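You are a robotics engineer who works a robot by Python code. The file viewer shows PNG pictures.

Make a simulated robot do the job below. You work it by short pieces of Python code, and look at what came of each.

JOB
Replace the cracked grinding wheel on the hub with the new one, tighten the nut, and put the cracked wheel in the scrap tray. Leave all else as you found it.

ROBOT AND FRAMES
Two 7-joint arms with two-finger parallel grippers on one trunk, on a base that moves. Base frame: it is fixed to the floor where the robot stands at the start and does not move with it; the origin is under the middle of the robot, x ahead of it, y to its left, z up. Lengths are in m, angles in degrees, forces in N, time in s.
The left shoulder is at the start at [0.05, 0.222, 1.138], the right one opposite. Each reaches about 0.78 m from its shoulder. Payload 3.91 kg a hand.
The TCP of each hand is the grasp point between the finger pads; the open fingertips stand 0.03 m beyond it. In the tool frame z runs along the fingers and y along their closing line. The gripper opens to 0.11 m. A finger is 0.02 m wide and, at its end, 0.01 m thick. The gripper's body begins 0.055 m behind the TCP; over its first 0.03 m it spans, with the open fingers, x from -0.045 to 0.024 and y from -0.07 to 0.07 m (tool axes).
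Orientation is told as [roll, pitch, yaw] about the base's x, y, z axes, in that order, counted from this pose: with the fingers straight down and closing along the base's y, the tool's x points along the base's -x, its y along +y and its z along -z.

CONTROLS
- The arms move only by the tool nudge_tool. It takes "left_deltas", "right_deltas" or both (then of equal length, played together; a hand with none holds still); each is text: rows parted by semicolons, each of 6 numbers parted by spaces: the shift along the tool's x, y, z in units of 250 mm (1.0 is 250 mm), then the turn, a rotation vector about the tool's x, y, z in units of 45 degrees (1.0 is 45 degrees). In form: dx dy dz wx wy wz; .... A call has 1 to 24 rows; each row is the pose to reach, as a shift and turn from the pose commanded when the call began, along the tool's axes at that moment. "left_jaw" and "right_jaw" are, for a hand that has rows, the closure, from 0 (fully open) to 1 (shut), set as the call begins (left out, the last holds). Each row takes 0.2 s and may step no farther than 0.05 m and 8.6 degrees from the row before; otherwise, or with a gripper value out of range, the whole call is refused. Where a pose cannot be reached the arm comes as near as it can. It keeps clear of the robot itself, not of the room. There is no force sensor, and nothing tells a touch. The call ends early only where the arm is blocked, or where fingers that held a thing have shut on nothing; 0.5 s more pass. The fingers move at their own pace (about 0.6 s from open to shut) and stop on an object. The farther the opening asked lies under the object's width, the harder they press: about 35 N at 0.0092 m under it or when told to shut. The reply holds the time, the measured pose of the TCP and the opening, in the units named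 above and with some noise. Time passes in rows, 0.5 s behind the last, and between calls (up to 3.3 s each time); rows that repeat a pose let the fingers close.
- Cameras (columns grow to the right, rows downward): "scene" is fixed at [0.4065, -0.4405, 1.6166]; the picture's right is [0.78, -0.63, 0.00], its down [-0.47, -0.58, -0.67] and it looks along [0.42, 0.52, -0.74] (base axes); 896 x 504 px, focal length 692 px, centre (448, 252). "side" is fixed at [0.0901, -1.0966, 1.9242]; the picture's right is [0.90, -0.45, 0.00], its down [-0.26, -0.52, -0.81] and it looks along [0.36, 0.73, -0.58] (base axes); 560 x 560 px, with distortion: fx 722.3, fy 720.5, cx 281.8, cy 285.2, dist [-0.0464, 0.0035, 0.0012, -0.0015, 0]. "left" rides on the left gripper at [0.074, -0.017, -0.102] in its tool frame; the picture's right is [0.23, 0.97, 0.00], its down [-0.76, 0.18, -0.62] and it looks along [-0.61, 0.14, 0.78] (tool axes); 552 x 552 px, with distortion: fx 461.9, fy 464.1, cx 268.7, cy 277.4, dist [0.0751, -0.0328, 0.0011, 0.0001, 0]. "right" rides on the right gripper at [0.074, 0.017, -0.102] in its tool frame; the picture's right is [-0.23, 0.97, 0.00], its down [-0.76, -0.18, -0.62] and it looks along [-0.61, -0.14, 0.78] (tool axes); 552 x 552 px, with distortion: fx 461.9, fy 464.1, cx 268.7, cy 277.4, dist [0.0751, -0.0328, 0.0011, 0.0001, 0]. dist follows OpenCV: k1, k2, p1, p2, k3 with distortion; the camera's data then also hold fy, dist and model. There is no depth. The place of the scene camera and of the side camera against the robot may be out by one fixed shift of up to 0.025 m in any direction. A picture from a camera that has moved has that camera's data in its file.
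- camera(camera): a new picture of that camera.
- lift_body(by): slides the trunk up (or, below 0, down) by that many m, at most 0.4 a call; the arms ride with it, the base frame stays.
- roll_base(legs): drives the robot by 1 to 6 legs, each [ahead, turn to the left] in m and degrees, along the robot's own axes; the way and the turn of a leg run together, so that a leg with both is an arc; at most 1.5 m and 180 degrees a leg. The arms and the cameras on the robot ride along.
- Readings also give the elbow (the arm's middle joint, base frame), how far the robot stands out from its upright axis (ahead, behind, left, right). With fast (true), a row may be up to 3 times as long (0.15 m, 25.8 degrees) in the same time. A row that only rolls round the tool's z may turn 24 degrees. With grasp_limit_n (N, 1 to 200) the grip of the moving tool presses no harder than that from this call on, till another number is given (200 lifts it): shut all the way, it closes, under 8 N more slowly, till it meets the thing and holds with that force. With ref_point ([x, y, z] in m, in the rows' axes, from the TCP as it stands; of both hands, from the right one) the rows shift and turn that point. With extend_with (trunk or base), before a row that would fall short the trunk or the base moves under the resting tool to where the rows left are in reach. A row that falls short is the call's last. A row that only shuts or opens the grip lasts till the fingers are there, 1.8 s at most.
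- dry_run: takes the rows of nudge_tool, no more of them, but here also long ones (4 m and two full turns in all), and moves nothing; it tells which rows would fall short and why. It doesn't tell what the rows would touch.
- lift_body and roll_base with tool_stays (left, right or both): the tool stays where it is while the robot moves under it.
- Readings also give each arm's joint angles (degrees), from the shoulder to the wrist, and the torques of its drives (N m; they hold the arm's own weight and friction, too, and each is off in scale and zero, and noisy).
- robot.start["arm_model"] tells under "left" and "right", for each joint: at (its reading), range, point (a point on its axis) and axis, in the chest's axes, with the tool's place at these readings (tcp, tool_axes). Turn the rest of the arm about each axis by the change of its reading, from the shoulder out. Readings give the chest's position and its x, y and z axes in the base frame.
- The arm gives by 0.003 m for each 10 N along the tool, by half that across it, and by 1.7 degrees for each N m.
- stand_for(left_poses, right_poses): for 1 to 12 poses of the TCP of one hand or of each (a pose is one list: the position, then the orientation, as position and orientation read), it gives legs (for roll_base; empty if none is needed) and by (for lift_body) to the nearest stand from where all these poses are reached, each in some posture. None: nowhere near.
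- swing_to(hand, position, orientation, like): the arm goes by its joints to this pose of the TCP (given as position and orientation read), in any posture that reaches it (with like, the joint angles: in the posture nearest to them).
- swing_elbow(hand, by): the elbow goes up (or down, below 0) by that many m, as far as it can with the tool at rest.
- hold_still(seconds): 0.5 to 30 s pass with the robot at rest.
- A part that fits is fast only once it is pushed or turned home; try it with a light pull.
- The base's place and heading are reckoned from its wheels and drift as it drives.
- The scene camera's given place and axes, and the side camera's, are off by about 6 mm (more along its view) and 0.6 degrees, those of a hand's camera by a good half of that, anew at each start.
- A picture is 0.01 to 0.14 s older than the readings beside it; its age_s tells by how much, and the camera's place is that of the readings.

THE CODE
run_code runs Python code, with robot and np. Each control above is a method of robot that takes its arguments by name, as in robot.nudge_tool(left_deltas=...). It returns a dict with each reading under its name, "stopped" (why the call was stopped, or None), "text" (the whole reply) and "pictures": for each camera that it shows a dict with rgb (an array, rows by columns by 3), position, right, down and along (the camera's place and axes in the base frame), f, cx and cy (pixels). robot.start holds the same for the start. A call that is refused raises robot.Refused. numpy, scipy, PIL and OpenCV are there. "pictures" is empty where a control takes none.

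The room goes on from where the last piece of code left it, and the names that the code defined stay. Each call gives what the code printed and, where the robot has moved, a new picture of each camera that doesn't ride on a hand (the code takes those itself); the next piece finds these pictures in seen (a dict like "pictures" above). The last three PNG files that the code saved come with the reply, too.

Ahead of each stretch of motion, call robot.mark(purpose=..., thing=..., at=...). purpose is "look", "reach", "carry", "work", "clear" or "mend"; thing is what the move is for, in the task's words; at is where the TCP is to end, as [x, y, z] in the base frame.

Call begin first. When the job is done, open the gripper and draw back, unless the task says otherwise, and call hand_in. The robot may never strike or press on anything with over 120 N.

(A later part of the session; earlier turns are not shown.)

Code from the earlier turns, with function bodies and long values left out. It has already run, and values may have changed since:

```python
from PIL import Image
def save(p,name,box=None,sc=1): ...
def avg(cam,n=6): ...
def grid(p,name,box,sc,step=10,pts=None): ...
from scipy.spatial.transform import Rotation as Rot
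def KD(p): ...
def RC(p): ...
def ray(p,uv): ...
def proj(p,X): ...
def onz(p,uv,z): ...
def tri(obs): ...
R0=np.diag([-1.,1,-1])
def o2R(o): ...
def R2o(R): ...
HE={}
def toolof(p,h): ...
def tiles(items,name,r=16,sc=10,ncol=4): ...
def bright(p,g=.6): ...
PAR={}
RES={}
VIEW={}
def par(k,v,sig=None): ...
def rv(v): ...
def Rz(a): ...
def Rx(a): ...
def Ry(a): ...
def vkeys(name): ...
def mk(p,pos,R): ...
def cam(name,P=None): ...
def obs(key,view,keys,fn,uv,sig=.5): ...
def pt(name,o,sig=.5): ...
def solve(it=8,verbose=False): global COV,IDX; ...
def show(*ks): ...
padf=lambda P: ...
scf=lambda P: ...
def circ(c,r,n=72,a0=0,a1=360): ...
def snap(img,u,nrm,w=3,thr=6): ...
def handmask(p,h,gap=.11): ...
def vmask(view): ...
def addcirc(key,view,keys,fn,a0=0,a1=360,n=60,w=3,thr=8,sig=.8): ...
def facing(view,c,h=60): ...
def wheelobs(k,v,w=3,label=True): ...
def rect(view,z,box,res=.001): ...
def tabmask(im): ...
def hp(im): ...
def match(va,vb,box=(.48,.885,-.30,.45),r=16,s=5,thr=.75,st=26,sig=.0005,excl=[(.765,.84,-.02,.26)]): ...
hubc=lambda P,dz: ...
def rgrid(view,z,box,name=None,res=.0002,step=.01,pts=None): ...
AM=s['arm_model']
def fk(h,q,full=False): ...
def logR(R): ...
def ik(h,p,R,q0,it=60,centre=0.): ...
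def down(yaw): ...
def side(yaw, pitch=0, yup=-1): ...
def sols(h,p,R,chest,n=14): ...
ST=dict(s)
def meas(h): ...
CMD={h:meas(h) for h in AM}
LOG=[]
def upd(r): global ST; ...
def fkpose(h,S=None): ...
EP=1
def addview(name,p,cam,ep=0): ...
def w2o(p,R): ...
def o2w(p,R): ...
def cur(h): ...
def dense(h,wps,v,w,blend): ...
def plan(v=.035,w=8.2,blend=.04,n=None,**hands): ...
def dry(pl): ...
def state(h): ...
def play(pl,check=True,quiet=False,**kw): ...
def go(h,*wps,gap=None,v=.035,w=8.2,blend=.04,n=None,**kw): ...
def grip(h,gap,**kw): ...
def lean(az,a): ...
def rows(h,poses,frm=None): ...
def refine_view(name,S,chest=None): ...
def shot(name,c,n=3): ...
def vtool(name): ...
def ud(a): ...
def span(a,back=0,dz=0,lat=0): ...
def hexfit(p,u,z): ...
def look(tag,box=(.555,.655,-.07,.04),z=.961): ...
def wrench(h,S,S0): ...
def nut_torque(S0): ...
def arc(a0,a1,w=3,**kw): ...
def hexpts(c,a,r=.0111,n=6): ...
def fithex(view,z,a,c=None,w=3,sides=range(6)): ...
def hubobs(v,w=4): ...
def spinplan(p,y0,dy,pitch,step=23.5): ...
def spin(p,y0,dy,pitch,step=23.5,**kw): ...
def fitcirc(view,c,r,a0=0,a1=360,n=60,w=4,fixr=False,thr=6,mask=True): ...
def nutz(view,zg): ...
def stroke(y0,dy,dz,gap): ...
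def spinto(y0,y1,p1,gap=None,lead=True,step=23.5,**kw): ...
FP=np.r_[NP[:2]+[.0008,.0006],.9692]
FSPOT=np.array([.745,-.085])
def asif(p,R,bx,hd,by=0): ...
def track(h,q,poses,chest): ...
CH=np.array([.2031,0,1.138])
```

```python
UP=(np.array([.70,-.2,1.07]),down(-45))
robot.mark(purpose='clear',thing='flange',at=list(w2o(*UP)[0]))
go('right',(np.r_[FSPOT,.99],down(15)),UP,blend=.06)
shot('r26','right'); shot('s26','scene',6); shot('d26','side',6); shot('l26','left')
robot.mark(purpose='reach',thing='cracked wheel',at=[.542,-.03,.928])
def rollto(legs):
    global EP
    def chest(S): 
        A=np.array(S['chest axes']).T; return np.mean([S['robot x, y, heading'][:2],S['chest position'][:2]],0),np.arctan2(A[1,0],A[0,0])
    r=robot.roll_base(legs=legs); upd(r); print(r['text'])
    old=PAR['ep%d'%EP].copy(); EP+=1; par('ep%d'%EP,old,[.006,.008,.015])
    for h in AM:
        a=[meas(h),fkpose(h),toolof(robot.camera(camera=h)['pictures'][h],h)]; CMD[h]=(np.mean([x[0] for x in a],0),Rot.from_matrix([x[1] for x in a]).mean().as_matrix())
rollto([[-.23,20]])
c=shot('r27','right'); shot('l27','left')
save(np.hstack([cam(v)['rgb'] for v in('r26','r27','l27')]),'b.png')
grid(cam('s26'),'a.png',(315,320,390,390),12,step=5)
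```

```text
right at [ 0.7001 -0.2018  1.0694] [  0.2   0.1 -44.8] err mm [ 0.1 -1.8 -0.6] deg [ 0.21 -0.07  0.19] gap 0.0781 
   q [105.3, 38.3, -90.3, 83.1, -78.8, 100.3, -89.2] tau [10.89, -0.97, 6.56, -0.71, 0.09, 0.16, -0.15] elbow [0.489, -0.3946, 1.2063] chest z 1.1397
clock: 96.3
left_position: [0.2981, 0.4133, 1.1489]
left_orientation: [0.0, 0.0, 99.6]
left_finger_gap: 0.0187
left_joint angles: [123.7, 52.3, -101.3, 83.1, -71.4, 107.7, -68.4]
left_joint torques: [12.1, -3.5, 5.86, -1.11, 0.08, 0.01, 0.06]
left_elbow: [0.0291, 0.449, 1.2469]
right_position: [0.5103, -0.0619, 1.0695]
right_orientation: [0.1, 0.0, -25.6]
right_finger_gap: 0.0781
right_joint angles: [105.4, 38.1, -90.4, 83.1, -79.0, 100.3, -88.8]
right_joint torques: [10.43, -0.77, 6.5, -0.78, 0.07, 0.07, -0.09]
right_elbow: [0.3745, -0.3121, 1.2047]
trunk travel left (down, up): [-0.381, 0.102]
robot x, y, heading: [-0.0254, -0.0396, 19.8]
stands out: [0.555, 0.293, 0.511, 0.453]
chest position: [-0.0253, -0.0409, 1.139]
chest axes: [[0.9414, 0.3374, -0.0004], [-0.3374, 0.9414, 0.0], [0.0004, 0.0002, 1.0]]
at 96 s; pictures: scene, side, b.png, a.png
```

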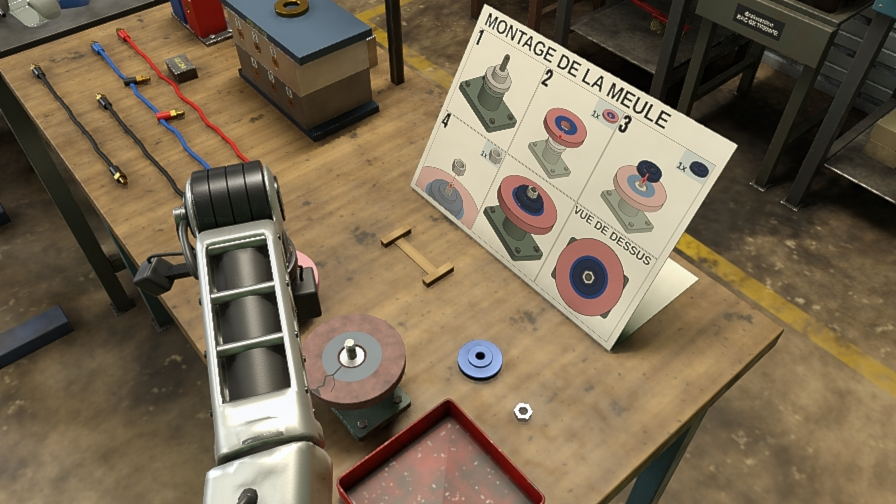

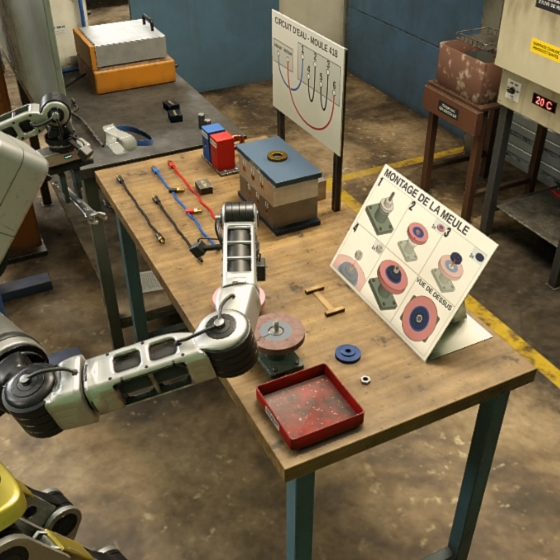

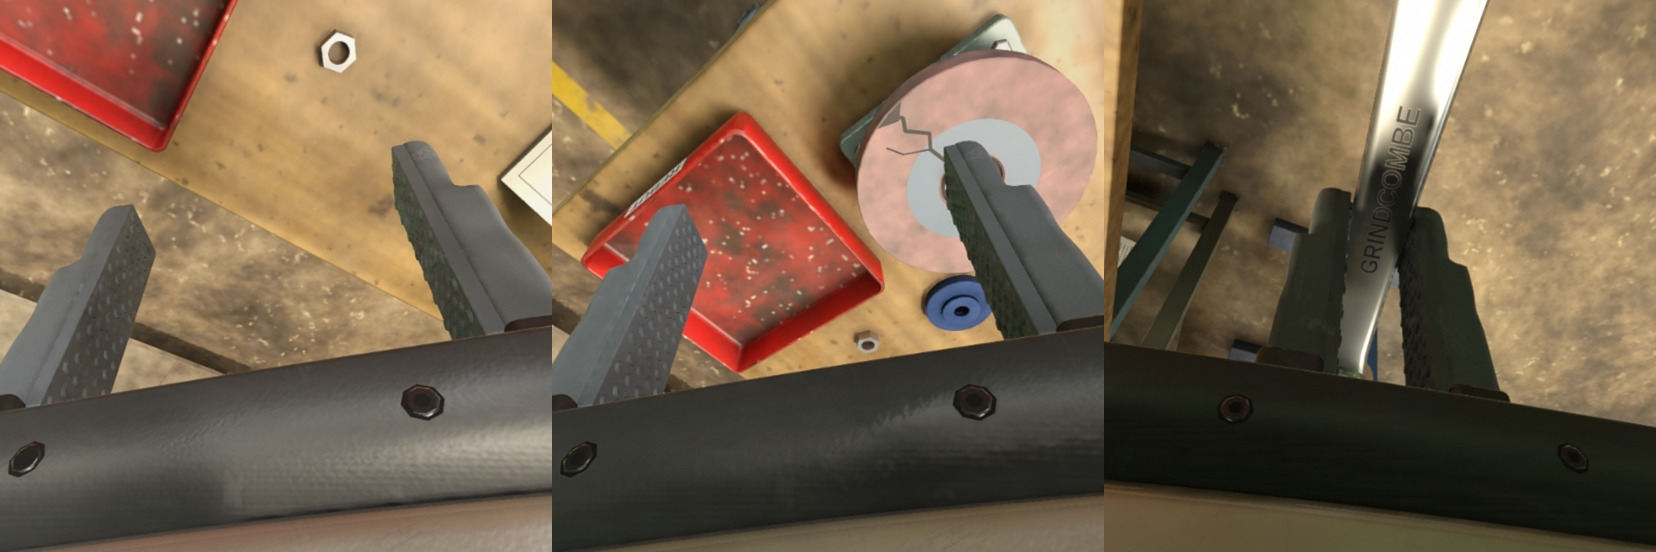

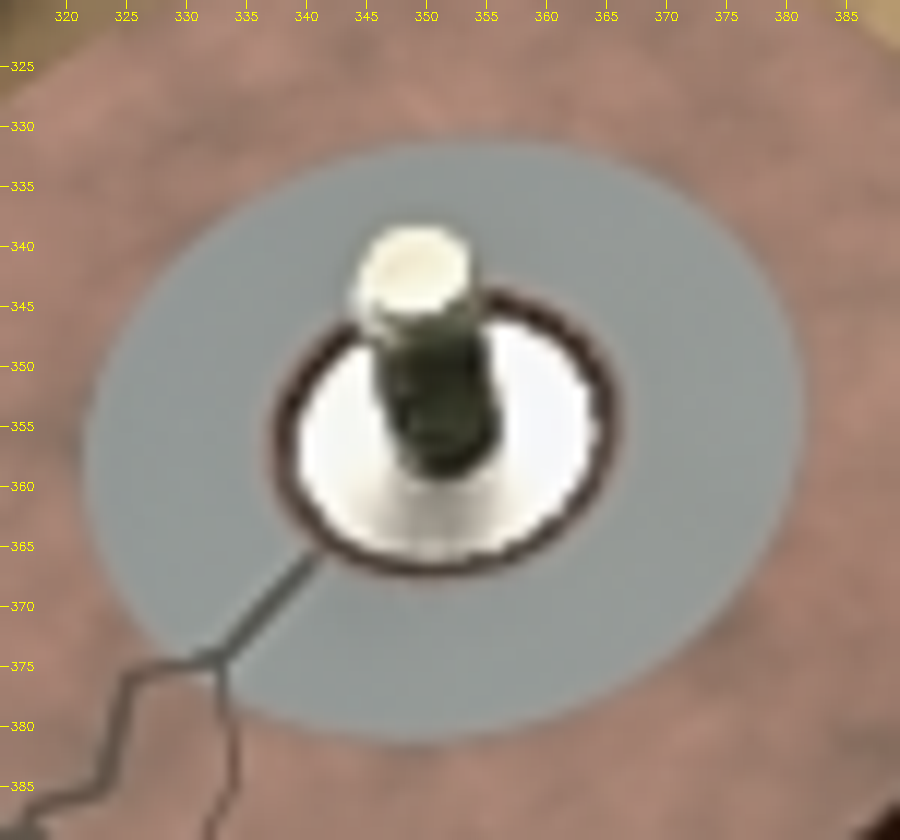

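```python
match('scene','r26',excl=[(.71,.76,-.2,-.15)],st=20)
pt('nutp',{'r26':(338,52),'s26':(523.3,410.3),'r27':(316,345.3)},1.)
pt('crack',{'r27':(334.5,148.6)},1.)
solve(4)
for w in(4,2):
    addcirc('oldtop','r27',['old','W'],lambda P:(P['old'],P['W'][0]),w=w); addcirc('oldlab','r27',['old','W'],lambda P:(P['old'],P['W'][2]),w=w)
    addcirc('oldlab','s26',['old','W'],lambda P:(P['old'],P['W'][2]),w=2)
    solve(3)
match('s26','r27',r=12,st=14,thr=.65,excl=[(.71,.76,-.2,-.15)]); solve(3)
show('ep1','ep2','old','new','zt','X_nutp','X_stud','c_right','W')
print(fithex('r26',PAR['zt'][0]+.011,13,c=PAR['X_nutp'][:2]),fitcirc('s26',np.r_[FSPOT,PAR['zt'][0]+.01],.0289,w=2))
Image.fromarray(np.hstack([rgrid(v,.893,(.47,.7,-.3,-.09),res=.0004,step=.02) for v in('r27','r1','side')])).save('a.png')
def chestT():
    A=np.array(ST['chest axes']).T; return np.array(ST['chest position']),A
def tochest(p,R):
    p,R=w2o(p,R); c,A=chestT(); return A.T@(p-c),A.T@R
PRE=(np.array([.475,-.041,.935]),side(10,0,-1))
q,e,el=ik('right',*tochest(*PRE),[12,22,-45,115,-50,-50,-20]); print(q,e,el)
q0=np.array(ST['right_joint angles']); c,A=chestT()
for t in np.linspace(0,1,9):
    P,T=fk('right',q0+(q-q0)*t); print('      ',np.round(A@P+c,3),np.round(A@T[:,2],2),'cam',np.round(A@(P+T@HE['right'][0])+c,2))
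```

```text
scene r26 14 [0.3874 0.8827] [0.2429 0.2035]
cost 514.1 m 2478 n 348
cost 576.0 m 2621 n 348
cost 556.7 m 2621 n 348
s26 r27 6 [ 0.359 -0.211] [0.9803 0.4954]
cost 575.3 m 2633 n 348
ep1 [-0.0028  0.0008 -0.0002] +- [0.0006 0.0005 0.0009]
ep2 [0.0004 0.0059 0.002 ] +- [0.0007 0.0007 0.0021]
old [ 0.6001 -0.019   0.9359] +- [0.0005 0.0004 0.001 ]
new [0.5945 0.171  0.9018] +- [0.0005 0.0005 0.001 ]
zt [0.858] +- [0.001]
X_nutp [ 0.7343 -0.1746  0.8682] +- [0.001  0.0007 0.0018]
X_stud [ 0.6003 -0.019   0.963 ] +- [0.0005 0.0005 0.0019]
c_right [ 0.0014 -0.0013  0.006   0.0067 -0.0007 -0.0005] +- [0.0001 0.0007 0.0008 0.0007 0.0008 0.0007]
W [0.0625 0.0153 0.0349 0.0158] +- [0.0001 0.0001 0.0001 0.0001]
(array([ 0.7343, -0.1746, 13.7388,  0.0096]), np.float64(0.058247130696611235)) (array([ 0.7448, -0.0848,  0.0286]), 0.28, 60)
[  4.7919  26.9691 -38.9628 122.025  -55.0445 -59.5947 -19.2862] 4.319120078159078e-08 [ 0.0882 -0.346  -0.2687]
       [ 0.512 -0.061  1.07 ] [ 0.  0. -1.] cam [ 0.45 -0.01  1.17]
       [0.479 0.028 1.016] [-0.1   0.35 -0.93] cam [0.43 0.04 1.13]
       [0.435 0.102 0.996] [-0.21  0.66 -0.72] cam [0.41 0.08 1.12]
       [0.402 0.152 1.005] [-0.23  0.89 -0.4 ] cam [0.41 0.09 1.11]
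       [0.394 0.171 1.028] [-0.11  0.99 -0.05] cam [0.42 0.08 1.11]
       [0.413 0.158 1.044] [0.16 0.96 0.22] cam [0.43 0.04 1.09]
       [0.446 0.114 1.036] [0.51 0.8  0.32] cam [ 0.44 -0.01  1.04]
       [0.474 0.043 0.997] [0.82 0.52 0.24] cam [ 0.43 -0.08  0.98]
       [ 0.475 -0.047  0.935] [0.99 0.17 0.  ] cam [ 0.39 -0.14  0.92]
at 96 s; pictures: a.png
```

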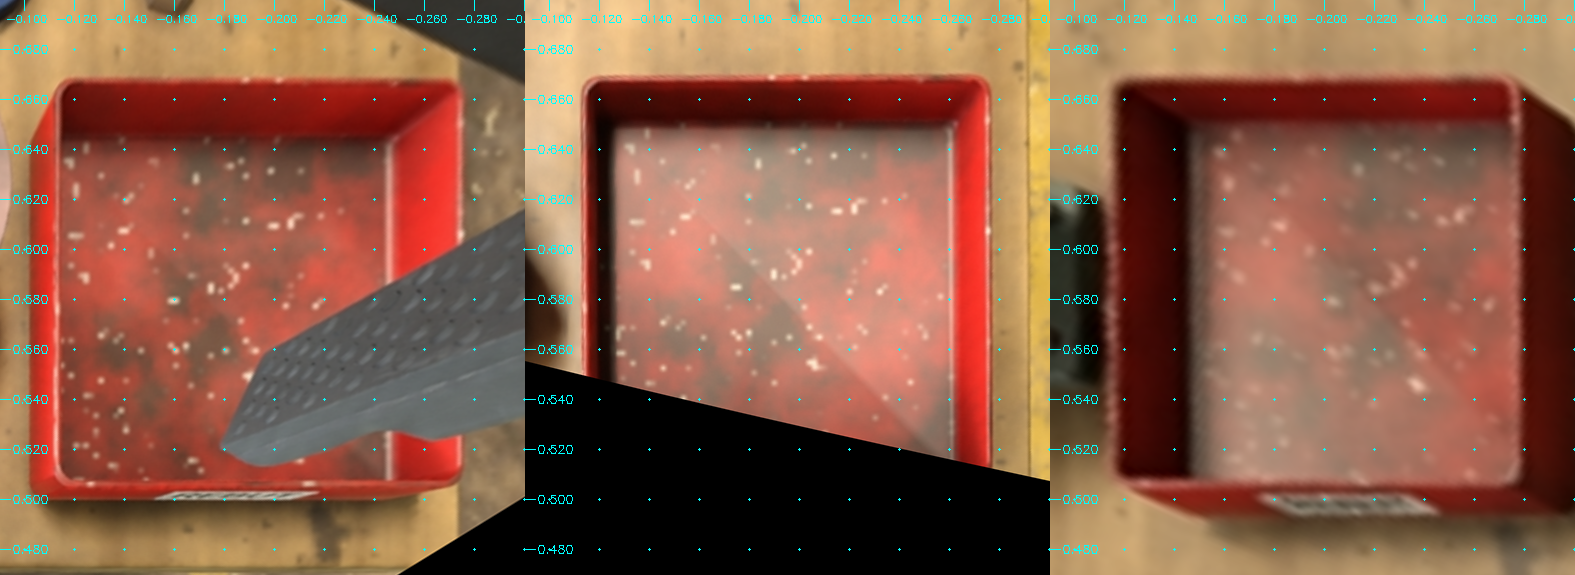

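```python
def resync(h):
    a=[meas(h),fkpose(h),toolof(robot.camera(camera=h)['pictures'][h],h)]; return (np.mean([x[0] for x in a],0),Rot.from_matrix([x[1] for x in a]).mean().as_matrix())
def swing(h,pose,like):
    p,R=w2o(*pose); r=robot.swing_to(hand=h,position=[float(x) for x in p],orientation=[float(x) for x in R2o(R)],like=[float(x) for x in like]); upd(r)
    print(r['stopped']); CMD[h]=(p,R); state(h)
PRE=(np.array([.455,-.044,.95]),side(10,0,-1))
q,e,el=ik('right',*tochest(*PRE),[8,25,-42,122,-55,-60,-20]); print(q,R2o(PRE[1]))
robot.mark(purpose='reach',thing='cracked wheel',at=list(w2o([.545,-.029,.928],R0)[0]))
swing('right',PRE,q)
c=shot('r28','right'); grid(c,'a.png',(0,0,552,440),2,step=20,pts=proj(c,np.vstack([circ(PAR['old']-[0,0,d],.0625) for d in(0,.016)]+[circ(PAR['new']-[0,0,d],.0625) for d in(0,.016)])))
```

```text
[  3.9393  28.1448 -40.6822 127.2566 -54.7879 -63.4532 -21.6216] [-90.   0. 100.]
None
right at [ 0.4559 -0.0442  0.9503] [-90.1   0.4 100.2] err mm [ 0.9 -0.2  0.3] deg [-0.38 -0.17  0.22] gap 0.0781 
   q [24.9, 41.4, -64.3, 127.0, -48.8, -80.7, -7.4] tau [6.27, 1.35, 4.26, 4.92, -1.34, 0.15, -0.18] elbow [0.2583, -0.3688, 0.9311] chest z 1.1391
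at 102 s; pictures: scene, side, a.png
```

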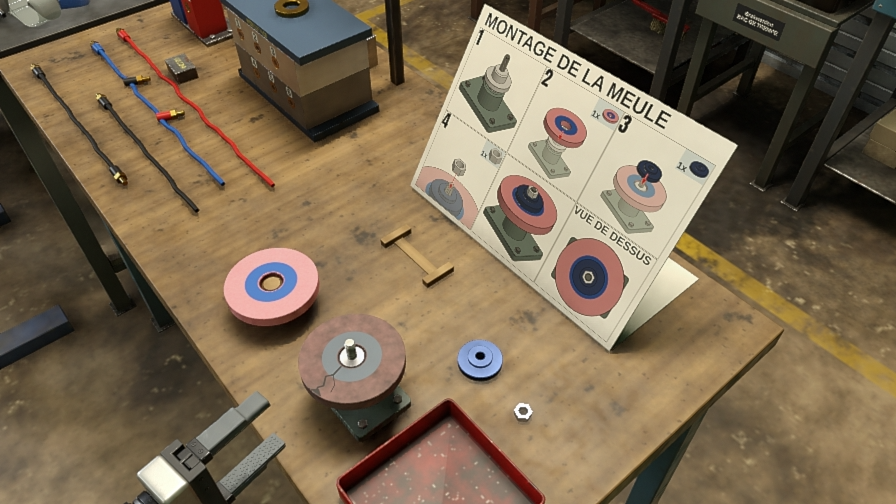

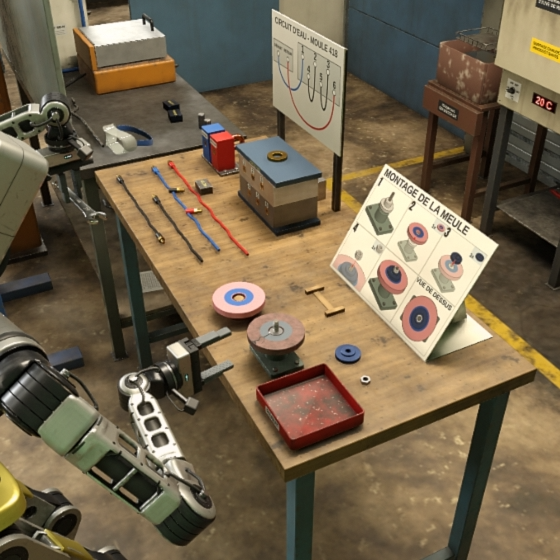

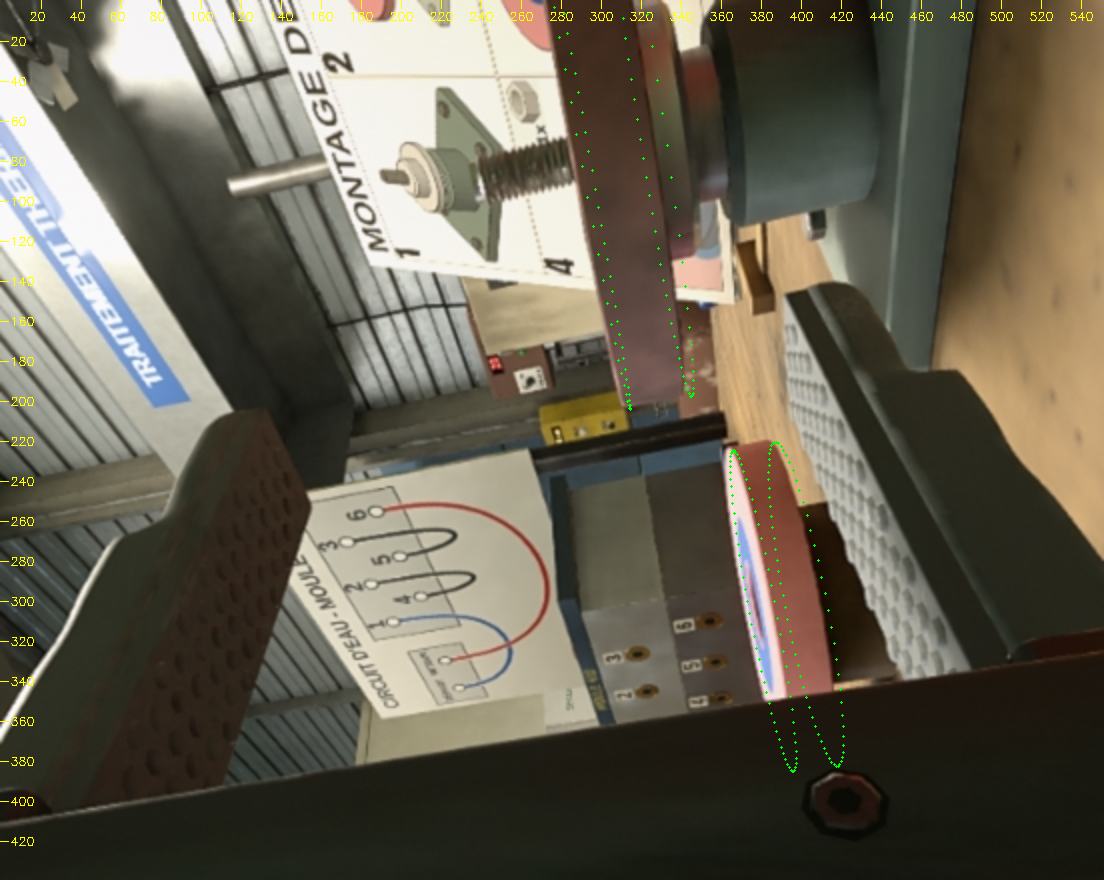

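```python
def addcirc2(key,view,keys,fn,a0=0,a1=360,n=40,w=3,thr=4,sig=.8):
    p=cam(view); c,r=fn(PAR)
    u=proj(p,circ(c,r,n,a0,a1)); t=proj(p,circ(c,r,n,a0+.5,a1+.5))-u; nr=np.c_[t[:,1],-t[:,0]]; nr/=np.linalg.norm(nr,axis=1)[:,None]
    e,ok=snap(p['rgb'],u,nr,w,thr); m=vmask(view)
    if m is not None: ok&=~m[np.clip(e[:,1].astype(int),0,551),np.clip(e[:,0].astype(int),0,551)]
    if ok.sum()<3: RES.pop(key+'@'+view,None); return
    def f(P):
        c,r=fn(P); return ((proj(cam(view,P),circ(c,r,n,a0,a1))-e)*nr).sum(1)[ok]/sig
    RES[key+'@'+view]=(vkeys(view)+keys,f)
def sideobs(k,v,w=4,h=80):
    addcirc2(k+'top',v,[k,'W'],lambda P:(P[k],P['W'][0]),w=w,**facing(v,PAR[k],h))
    addcirc2(k+'bot',v,[k,'W'],lambda P:(P[k]-[0,0,P['W'][1]],P['W'][0]),w=w,**facing(v,PAR[k],h))
def sil(view,uv,c):
    p=cam(view); d=ray(p,uv); o=p['position']; t=(np.array(c[:2])-o[:2])@d[:2]/(d[:2]@d[:2]); X=o+t*d
    return round(float(np.cross(d,X-np.r_[c[:2],X[2]])[2]/np.linalg.norm(d[:2])),4),round(float(X[2]),4)
for k in('old','new'): sideobs(k,'r28')
solve(4); show('ep2','old','new','zt','W','v_r28','c_right','pad'); print(vtool('r28')[0],cur('right')[0])
for nm,uv,k in[('rim',(322,202),'old'),('backfl',(343,128),'old'),('col',(400,108),'old'),('ped',(408,252),'new'),('ped2',(430,340),'new'),('newrim',(374,221),'new'),('studtop',(238,85),'old')]: print(nm,sil('r28',uv,PAR[k]))
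grid(bright(cam('r28')),'a.png',(220,0,500,360),3.3,step=10)
print(onz(cam('left'),[(200,20),(400,70),(540,105)],PAR['zt'][0]),PAR['X_tabNR'])
Image.fromarray(np.vstack([rgrid(v,PAR['zt'][0],(.45,.51,.05,.3),res=.0003) for v in('left','s26')])).save('b.png')
```

```text
cost 597.8 m 2684 n 354
ep2 [0.0005 0.006  0.0024] +- [0.0006 0.0006 0.002 ]
old [ 0.6001 -0.019   0.9368] +- [0.0005 0.0004 0.0004]
new [0.5945 0.171  0.9027] +- [0.0005 0.0004 0.0004]
zt [0.8589] +- [0.0004]
W [0.0625 0.0154 0.0349 0.0158] +- [0.0001 0.0001 0.0001 0.0001]
v_r28 [ 0.0003 -0.0001  0.0001  0.     -0.0001  0.    ] +- [0.0004 0.0004 0.0004 0.0007 0.0007 0.0007]
c_right [ 0.0014 -0.0008  0.0053  0.0066 -0.0007 -0.0006] +- [0.0001 0.0003 0.0004 0.0006 0.0007 0.0007]
pad [0.0097 0.0002 0.0557 0.0294] +- [0.0001 0.0002 0.0002 0.0006]
[ 0.4558 -0.0437  0.9493] [ 0.4551 -0.044   0.95  ]
rim (0.0627, 0.9315)
backfl (0.0287, 0.9148)
col (0.0254, 0.886)
ped (-0.0352, 0.8734)
ped2 (0.0338, 0.8699)
newrim (-0.0635, 0.895)
studtop (-0.0024, 0.963)
[[0.4718 0.1348 0.8589]
 [0.4704 0.2979 0.8589]
 [0.4713 0.423  0.8589]] [ 0.4767 -0.3066  0.8586]
at 102 s; pictures: a.png, b.png
```

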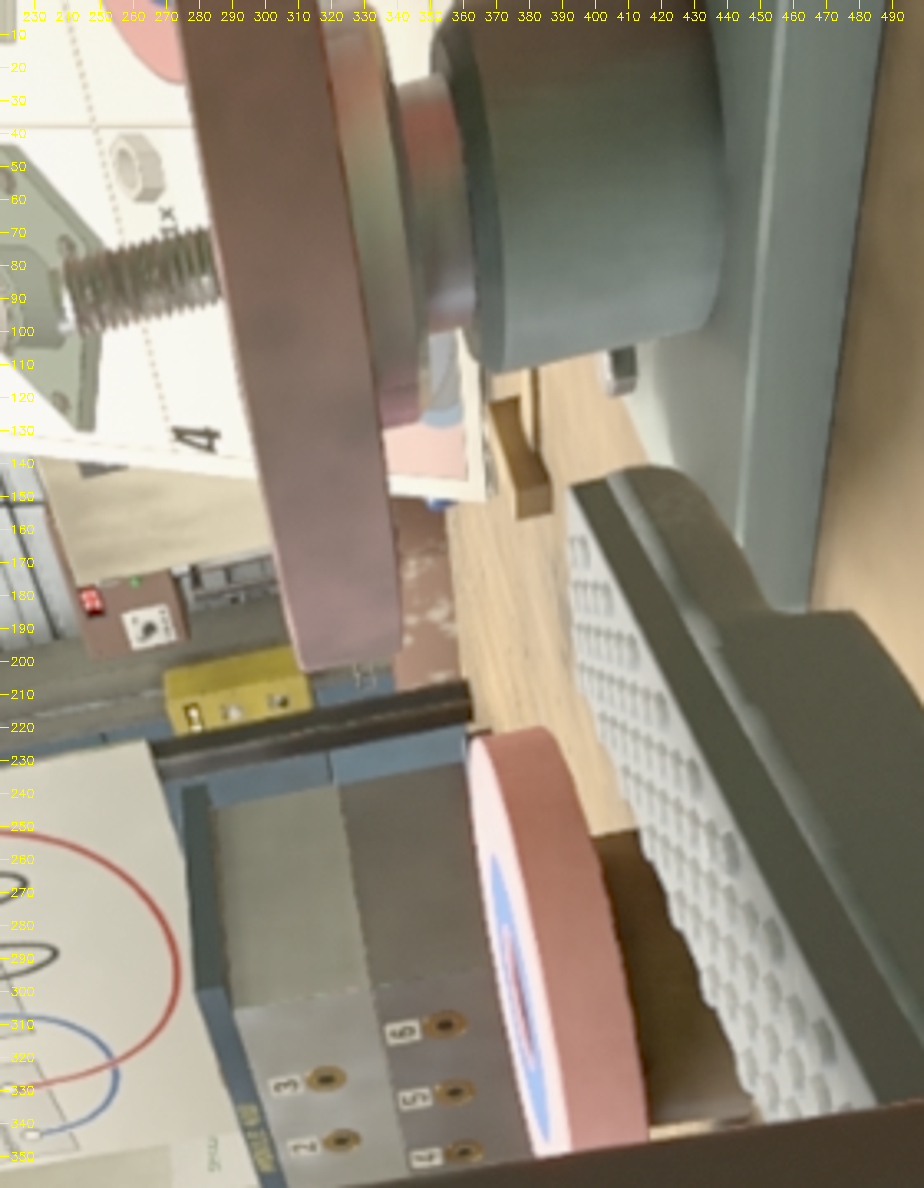

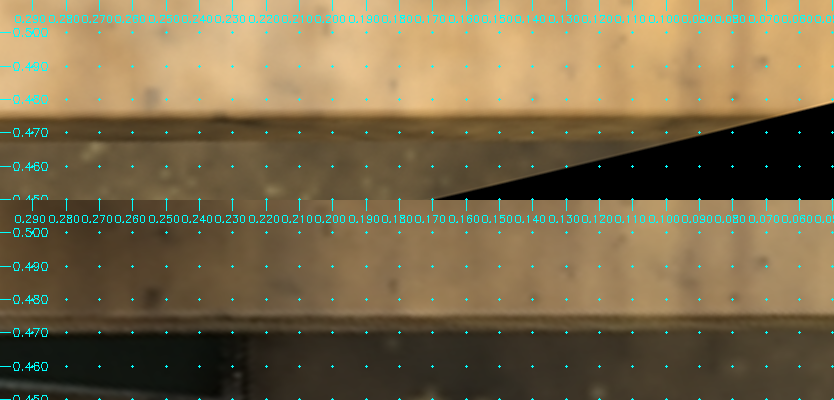

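```python
shot('s28','scene'); shot('d28','side'); t,R=vtool('r28')
def rectpts(y): return [[x,y,z] for x in(-.024,.024) for z in np.linspace(-.055,-.11,12)]+[[x,y,-.055] for x in np.linspace(-.024,.024,10)]
pts=t+np.array(rectpts(-.06)+rectpts(.06))@R.T
grid(bright(cam('s28')),'a.png',(110,380,300,504),6,pts=proj(cam('s28'),pts))
grid(bright(cam('d28')),'b.png',(140,315,245,420),9,pts=proj(cam('d28'),pts))
```

```text
at 102 s; pictures: a.png, b.png
```

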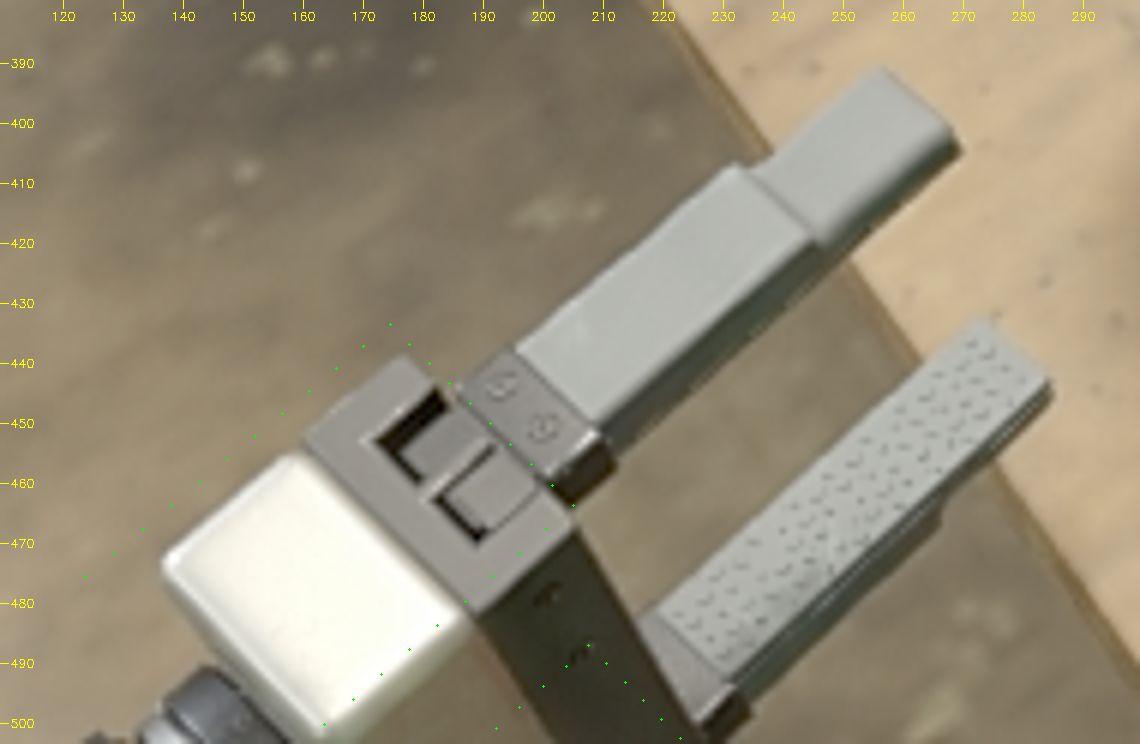

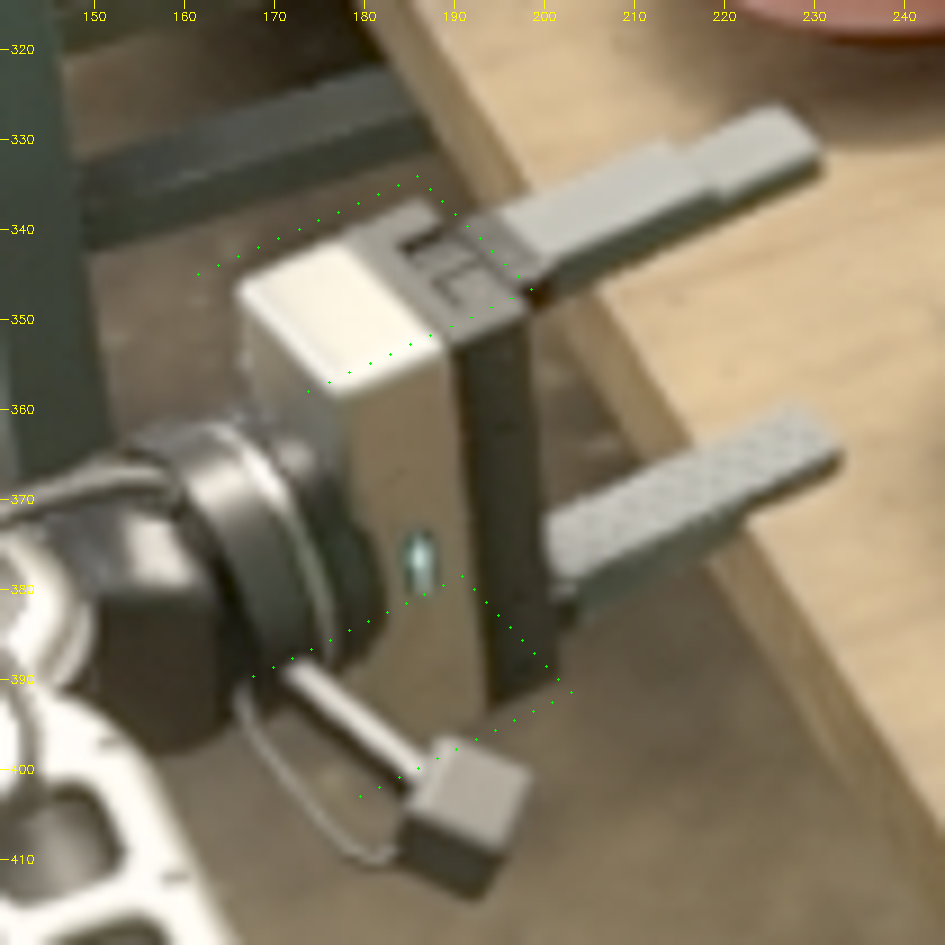

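```python
OC=np.r_[PAR['old'][:2],PAR['old'][2]-.0078]
def rim(c,r,yaw,dz=0,pitch=0):
    R=side(yaw,pitch,-1); return np.array(c)+[0,0,dz]-r*R[:,2],R
go('right',rim(OC,.112,10,.0005),rim(OC,.0675,10,.0005),gap=.042,v=.016,blend=.015)
c=shot('r29','right'); print(vtool('r29')[0]); 
grip('right',0); shot('r30','right'); print(np.round(wrench('right',ST,LOG[-2]),2))
def rot(v): return np.rot90(bright(cam(v),.75)['rgb'][0:400,120:460],-1)
save(np.hstack([rot(v) for v in('r29','r30')]),'a.png',sc=2)
```

```text
right at [ 0.5345 -0.0308  0.9299] [-89.7  -0.1 100.1] err mm [ 0.9 -0.   0.4] deg [0.05 0.31 0.14] gap 0.0421 
   q [31.5, 38.7, -61.8, 110.7, -43.7, -69.6, -1.6] tau [7.68, 1.92, 5.57, 5.04, -1.13, 0.19, -0.1] elbow [0.2789, -0.3497, 0.9383] chest z 1.1393
[ 0.5348 -0.0314  0.9293]
right at [ 0.5345 -0.031   0.9302] [-90.    0.1 100.1] err mm [ 0.9 -0.2  0.7] deg [-0.1  -0.02  0.14] gap 0.0157 
   q [31.5, 38.7, -61.9, 110.7, -44.0, -69.6, -1.7] tau [7.05, 1.48, 4.99, 4.47, -1.06, 0.12, -0.07] elbow [0.2789, -0.3497, 0.9383] chest z 1.1393
[ 1.11  1.96 -2.77 -0.05 -0.46 -0.47]
at 104 s; pictures: scene, side, a.png
```

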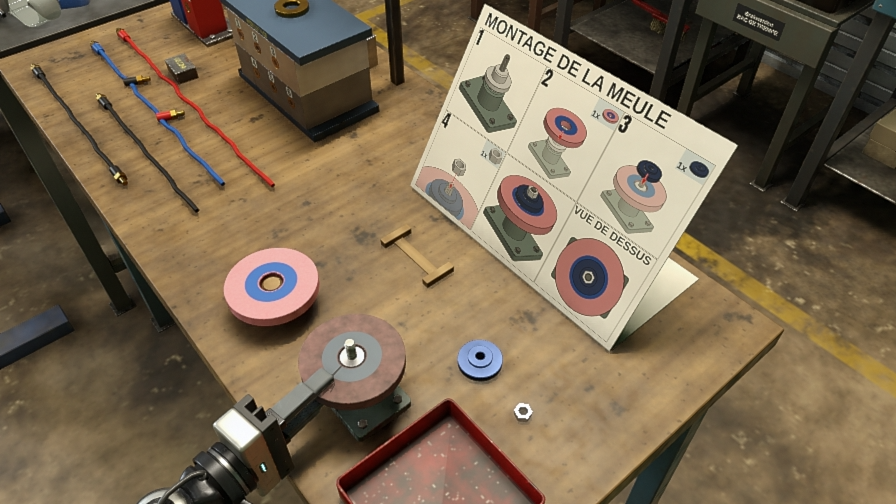

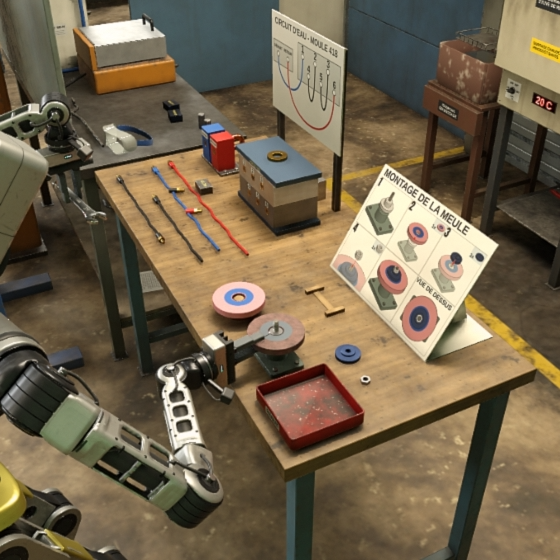

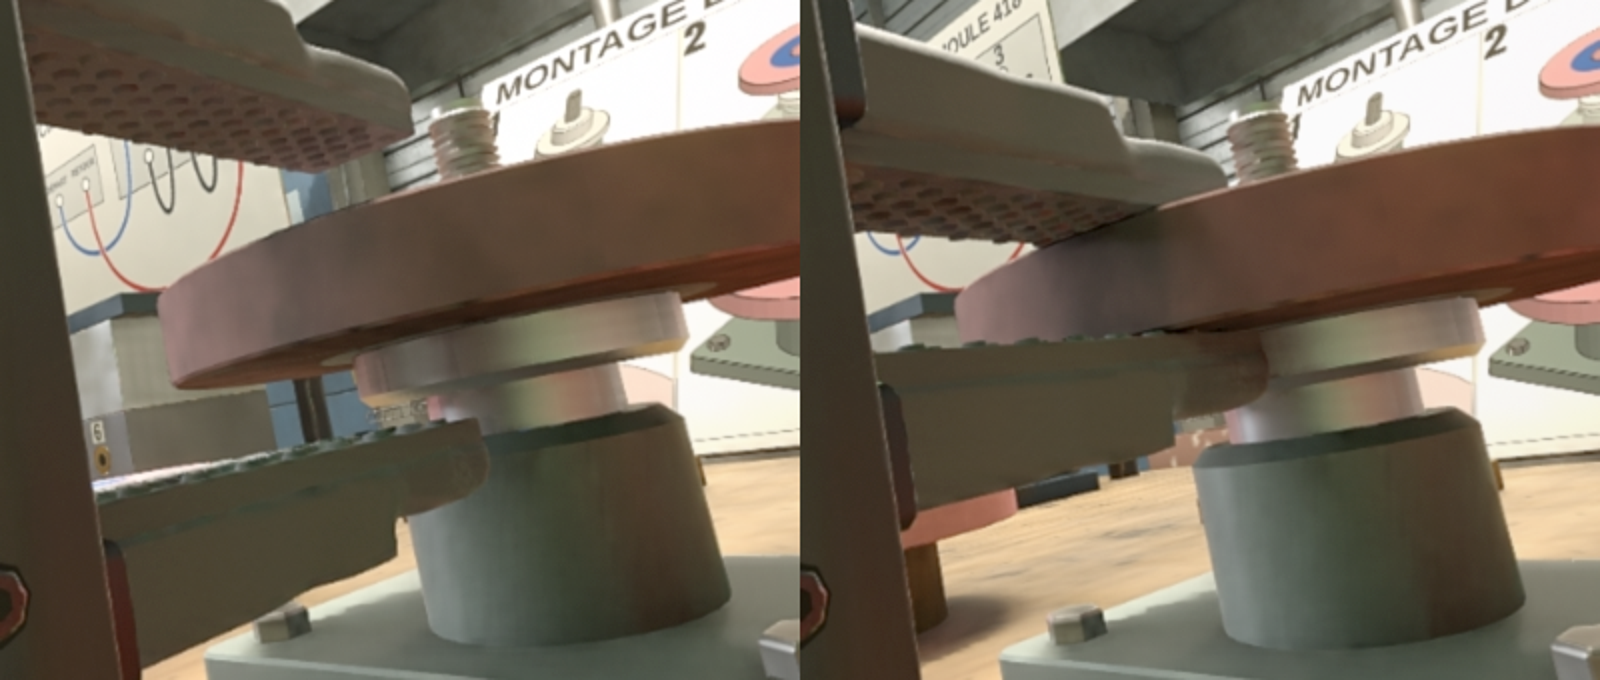

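```python
shot('s30','scene')
robot.mark(purpose='carry',thing='cracked wheel',at=list(w2o([.545,-.195,.92],R0)[0]))
go('right',rim(OC,.0675,10,.024),v=.004)
shot('r31','right'); shot('s31','scene'); shot('d31','side'); print(np.round(wrench('right',ST,VIEW['r29']['ST']),2))
save(np.hstack([rot(v) for v in('r30','r31')]),'a.png',sc=2)
grid(cam('s31'),'b.png',(280,290,420,420),6)
```

```text
right at [ 0.5351 -0.0299  0.9519] [-89.9  -0.1 100. ] err mm [ 1.5  0.9 -1.1] deg [0.08 0.12 0.04] gap 0.0158 
   q [32.8, 39.2, -60.4, 113.8, -40.9, -70.9, -5.0] tau [9.53, 1.29, 7.06, 5.88, -2.4, 0.3, -0.18] elbow [0.2862, -0.3519, 0.9437] chest z 1.1392
[ 1.09  1.84  2.71 -0.21 -0.78 -0.4 ]
at 106 s; pictures: scene, side, a.png, b.png
```

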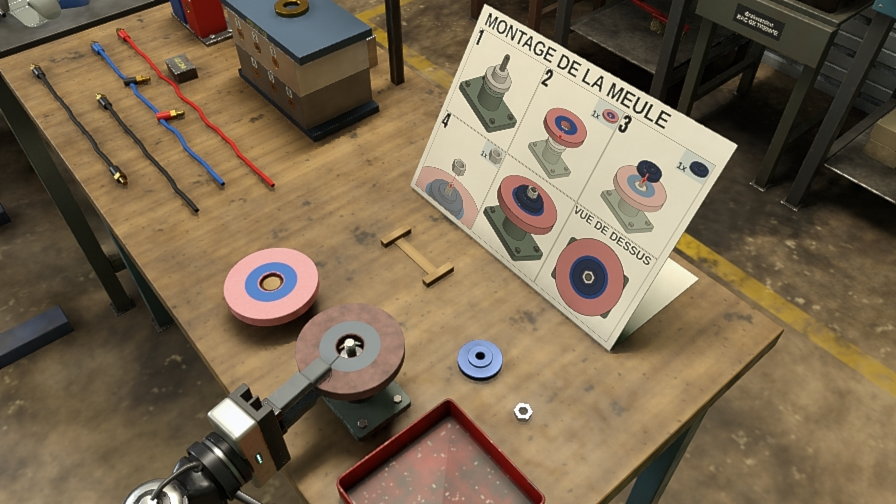

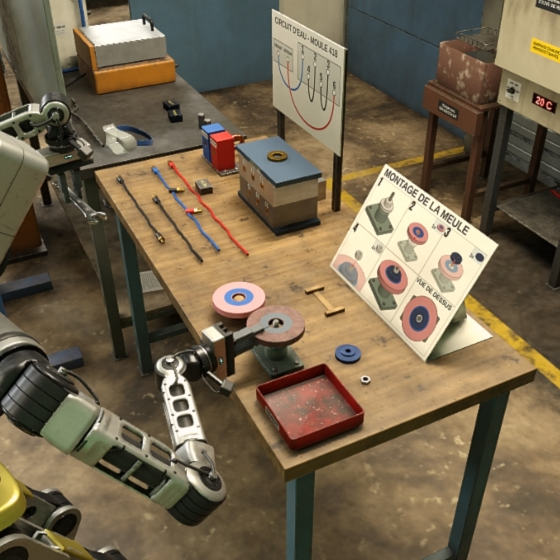

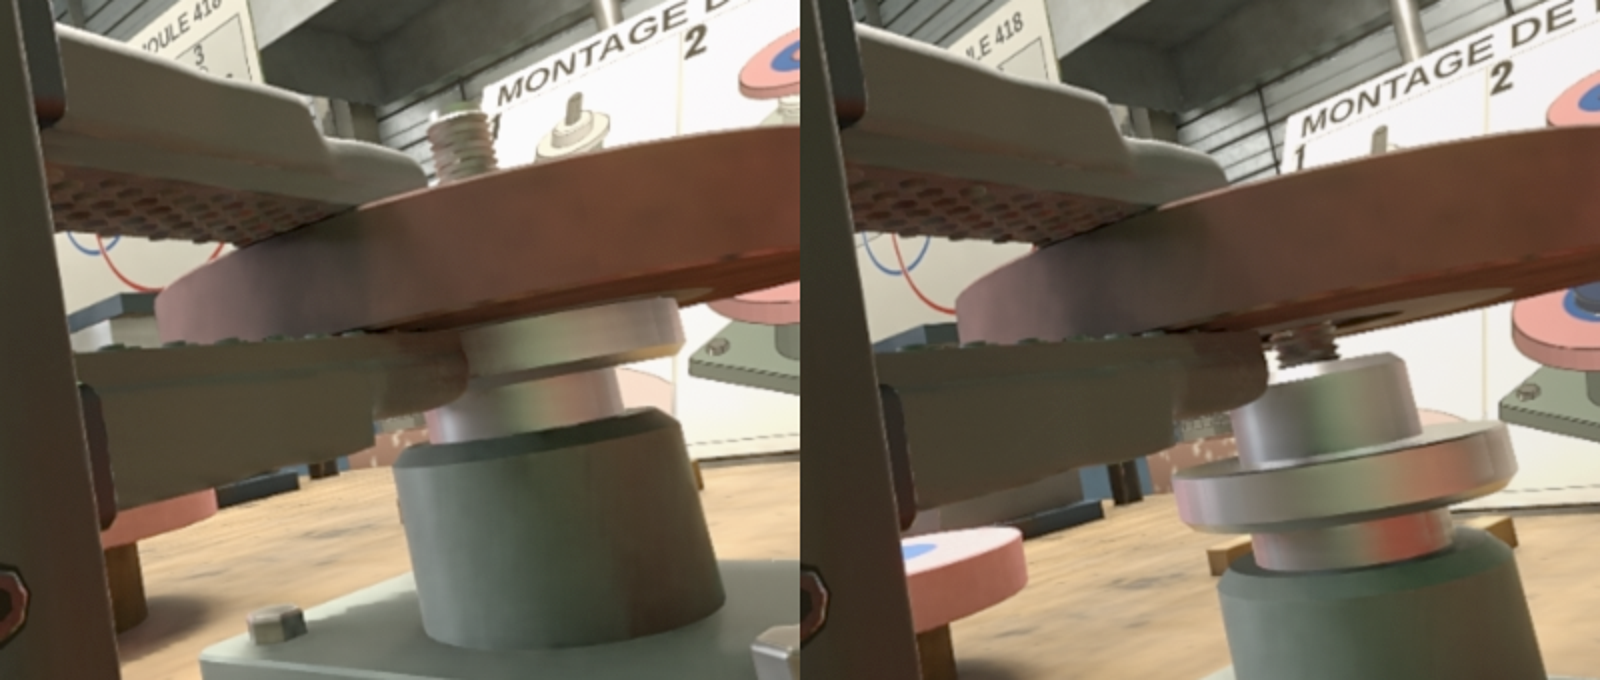

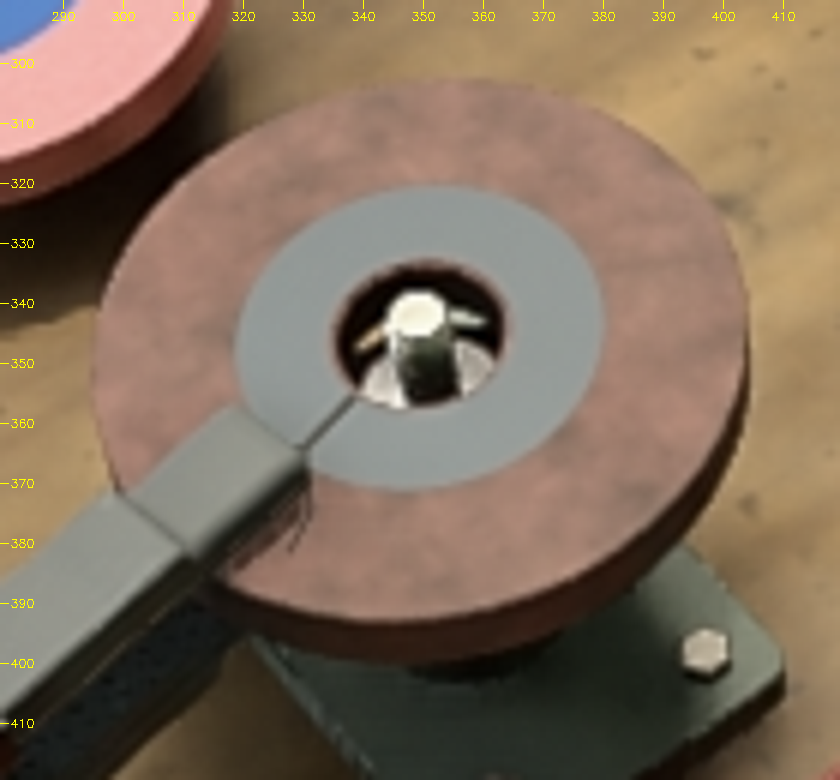

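```python
ZT=PAR['zt'][0]
print('floor',tri([(cam('r27'),proj(cam('r27'),[.5795,-.1595,.893])),(cam('r1'),proj(cam('r1'),[.585,-.1745,.893]))]),tri([(cam('r1'),(206,51)),(cam('right'),(274.5,282))]))
def boxsdf(X,lo,hi):
    d=np.maximum(np.array(lo)-X,X-np.array(hi)); return np.linalg.norm(np.maximum(d,0),axis=1)+np.minimum(d.max(1),0)
OBST={'near':([.506,-.277,ZT],[.5095,-.113,.894]),'far':([.6665,-.277,ZT],[.67,-.113,.894]),'lw':([.506,-.1165,ZT],[.67,-.113,.894]),'rw':([.506,-.277,ZT],[.67,-.2735,.894]),
 'floor':([.506,-.277,ZT],[.67,-.113,ZT+.003]),'table':([.474,-.307,ZT-.04],[1.1,1.,ZT]),'hub':([.57,-.049,ZT],[.63,.011,.937]),'stud':([.594,-.025,ZT],[.606,-.013,.965]),'plate':([.56,-.083,ZT],[.642,.045,.875])}
def boxpts(lo,hi,st=.004):
    g=np.meshgrid(*[np.linspace(a,b,max(2,int(abs(b-a)/st)+1)) for a,b in zip(lo,hi)]); return np.c_[g[0].ravel(),g[1].ravel(),g[2].ravel()]
def handpts(g):
    o=[boxpts([-.024,-.057,-.11],[.024,.057,-.055],.006),boxpts([-.045,-.025,-.11],[-.024,.025,-.06],.008),boxpts([.06,-.005,-.135],[.105,.04,-.085],.01),boxpts([-.045,-.045,-.23],[.045,.045,-.11],.015)]
    for sg in(-1,1):
        o+=[boxpts([-.01,sg*g/2,0],[.01,sg*(g/2+.01),.031]),boxpts([-.01,sg*g/2,-.043],[.01,sg*(g/2+.0148),0]),boxpts([-.012,sg*g/2,-.055],[.012,sg*(g/2+.017),-.043])]
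    return np.vstack(o)
def wheelpts(s0): return np.vstack([np.c_[c[:,0],np.full(len(c),y),c[:,1]+s0] for y in(-.008,0,.008) for c in(circ([0,0,0],.0625),circ([0,0,0],.04))])
def clear(pl,pts):
    out={}
    for p,R in pl:
        p,R=o2w(p,R); X=p+pts@R.T
        for k,(lo,hi) in OBST.items(): out[k]=min(out.get(k,9),boxsdf(X,lo,hi).min())
    return {k:round(v*1e3,1) for k,v in out.items() if v<.03}
TC=np.array([.597,-.186,ZT+.003]); YW=45; F=TC+.0625*ud(YW)
def at(pt,tool,pitch): R=side(YW,pitch,-1); return pt-R@np.array(tool),R
T1=at(F+[0,0,.0008],[0,.008,.130],26)
up=lambda P,dz,b=0:(P[0]+[0,0,dz]-b*ud(YW),P[1])
W1=[rim(OC,.0675,10,.075),rim([.59,-.15,1.0],.0675,35,0,10),up(T1,.045,.002),up(T1,.008)]
pl=plan(right=W1,v=.025,w=6,blend=.028); print(len(pl['right']),dry(pl),clear(pl['right'],handpts(.016)),clear(pl['right']+[w2o(*T1)],wheelpts(.0675)),clear([w2o(*T1)],handpts(.05)))
G=.05
def Npt(h): return F-np.sqrt(.125**2-h*h)*ud(YW)+[0,0,h]
T2=at(Npt(.024),[0,G/2,.014],36); T3=at(Npt(.014),[0,G/2,.027],46); T4=at(Npt(.014),[0,G/2,.045],47); T5=at(Npt(.02),[0,G/2,.12],40)
for T_ in(T1,T2,T3,T4,T5): print(T_[0],clear([w2o(*T_)],handpts(G)))
NC=np.r_[PAR['new'][:2],PAR['new'][2]-.0078]
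W2=[(np.array([.47,-.12,.985]),side(15,15,-1)),(np.array([.465,.10,.91]),side(0,0,-1)),rim(NC,.115,0),rim(NC,.07,0),rim(NC,.07,0,.1),rim(OC,.07,10,.07),rim(OC,.07,10)]
print(robot.dry_run(right_deltas=rows('right',[w2o(*x) for x in W1+[T1,T2,T3,T4,T5]+W2]))['text'])
```

```text
floor (array([ 0.5942, -0.1768,  0.8614]), [array([0.3, 0.2]), array([-0.2, -0.4])]) (array([ 0.5609, -0.211 ,  0.8617]), [array([-0.1,  0. ]), array([ 0., -0.])])
13 every row is in reach {'near': np.float64(13.8), 'rw': np.float64(13.8), 'hub': np.float64(11.3), 'stud': np.float64(29.5)} {'far': np.float64(0.7), 'lw': np.float64(0.7), 'floor': np.float64(0.8), 'table': np.float64(3.8), 'hub': np.float64(20.5), 'stud': np.float64(26.3)} {'near': np.float64(5.8), 'rw': np.float64(5.8), 'floor': np.float64(19.9), 'table': np.float64(22.9)}
[ 0.5611 -0.2219  0.9269] {'near': np.float64(5.8), 'rw': np.float64(5.8), 'floor': np.float64(19.9), 'table': np.float64(22.9)}
[ 0.5568 -0.2262  0.9143] {'near': np.float64(8.7), 'rw': np.float64(8.7), 'floor': np.float64(5.9), 'table': np.float64(8.9)}
[ 0.5528 -0.2302  0.9127] {'near': np.float64(8.3), 'rw': np.float64(8.3), 'floor': np.float64(4.2), 'table': np.float64(7.2)}
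[ 0.5446 -0.2384  0.9259] {'near': np.float64(8.8), 'rw': np.float64(8.8), 'floor': np.float64(17.4), 'table': np.float64(20.4)}
[ 0.5003 -0.2827  0.9782] {}
every row is in reach
at 106 s; pictures: scene, side
```

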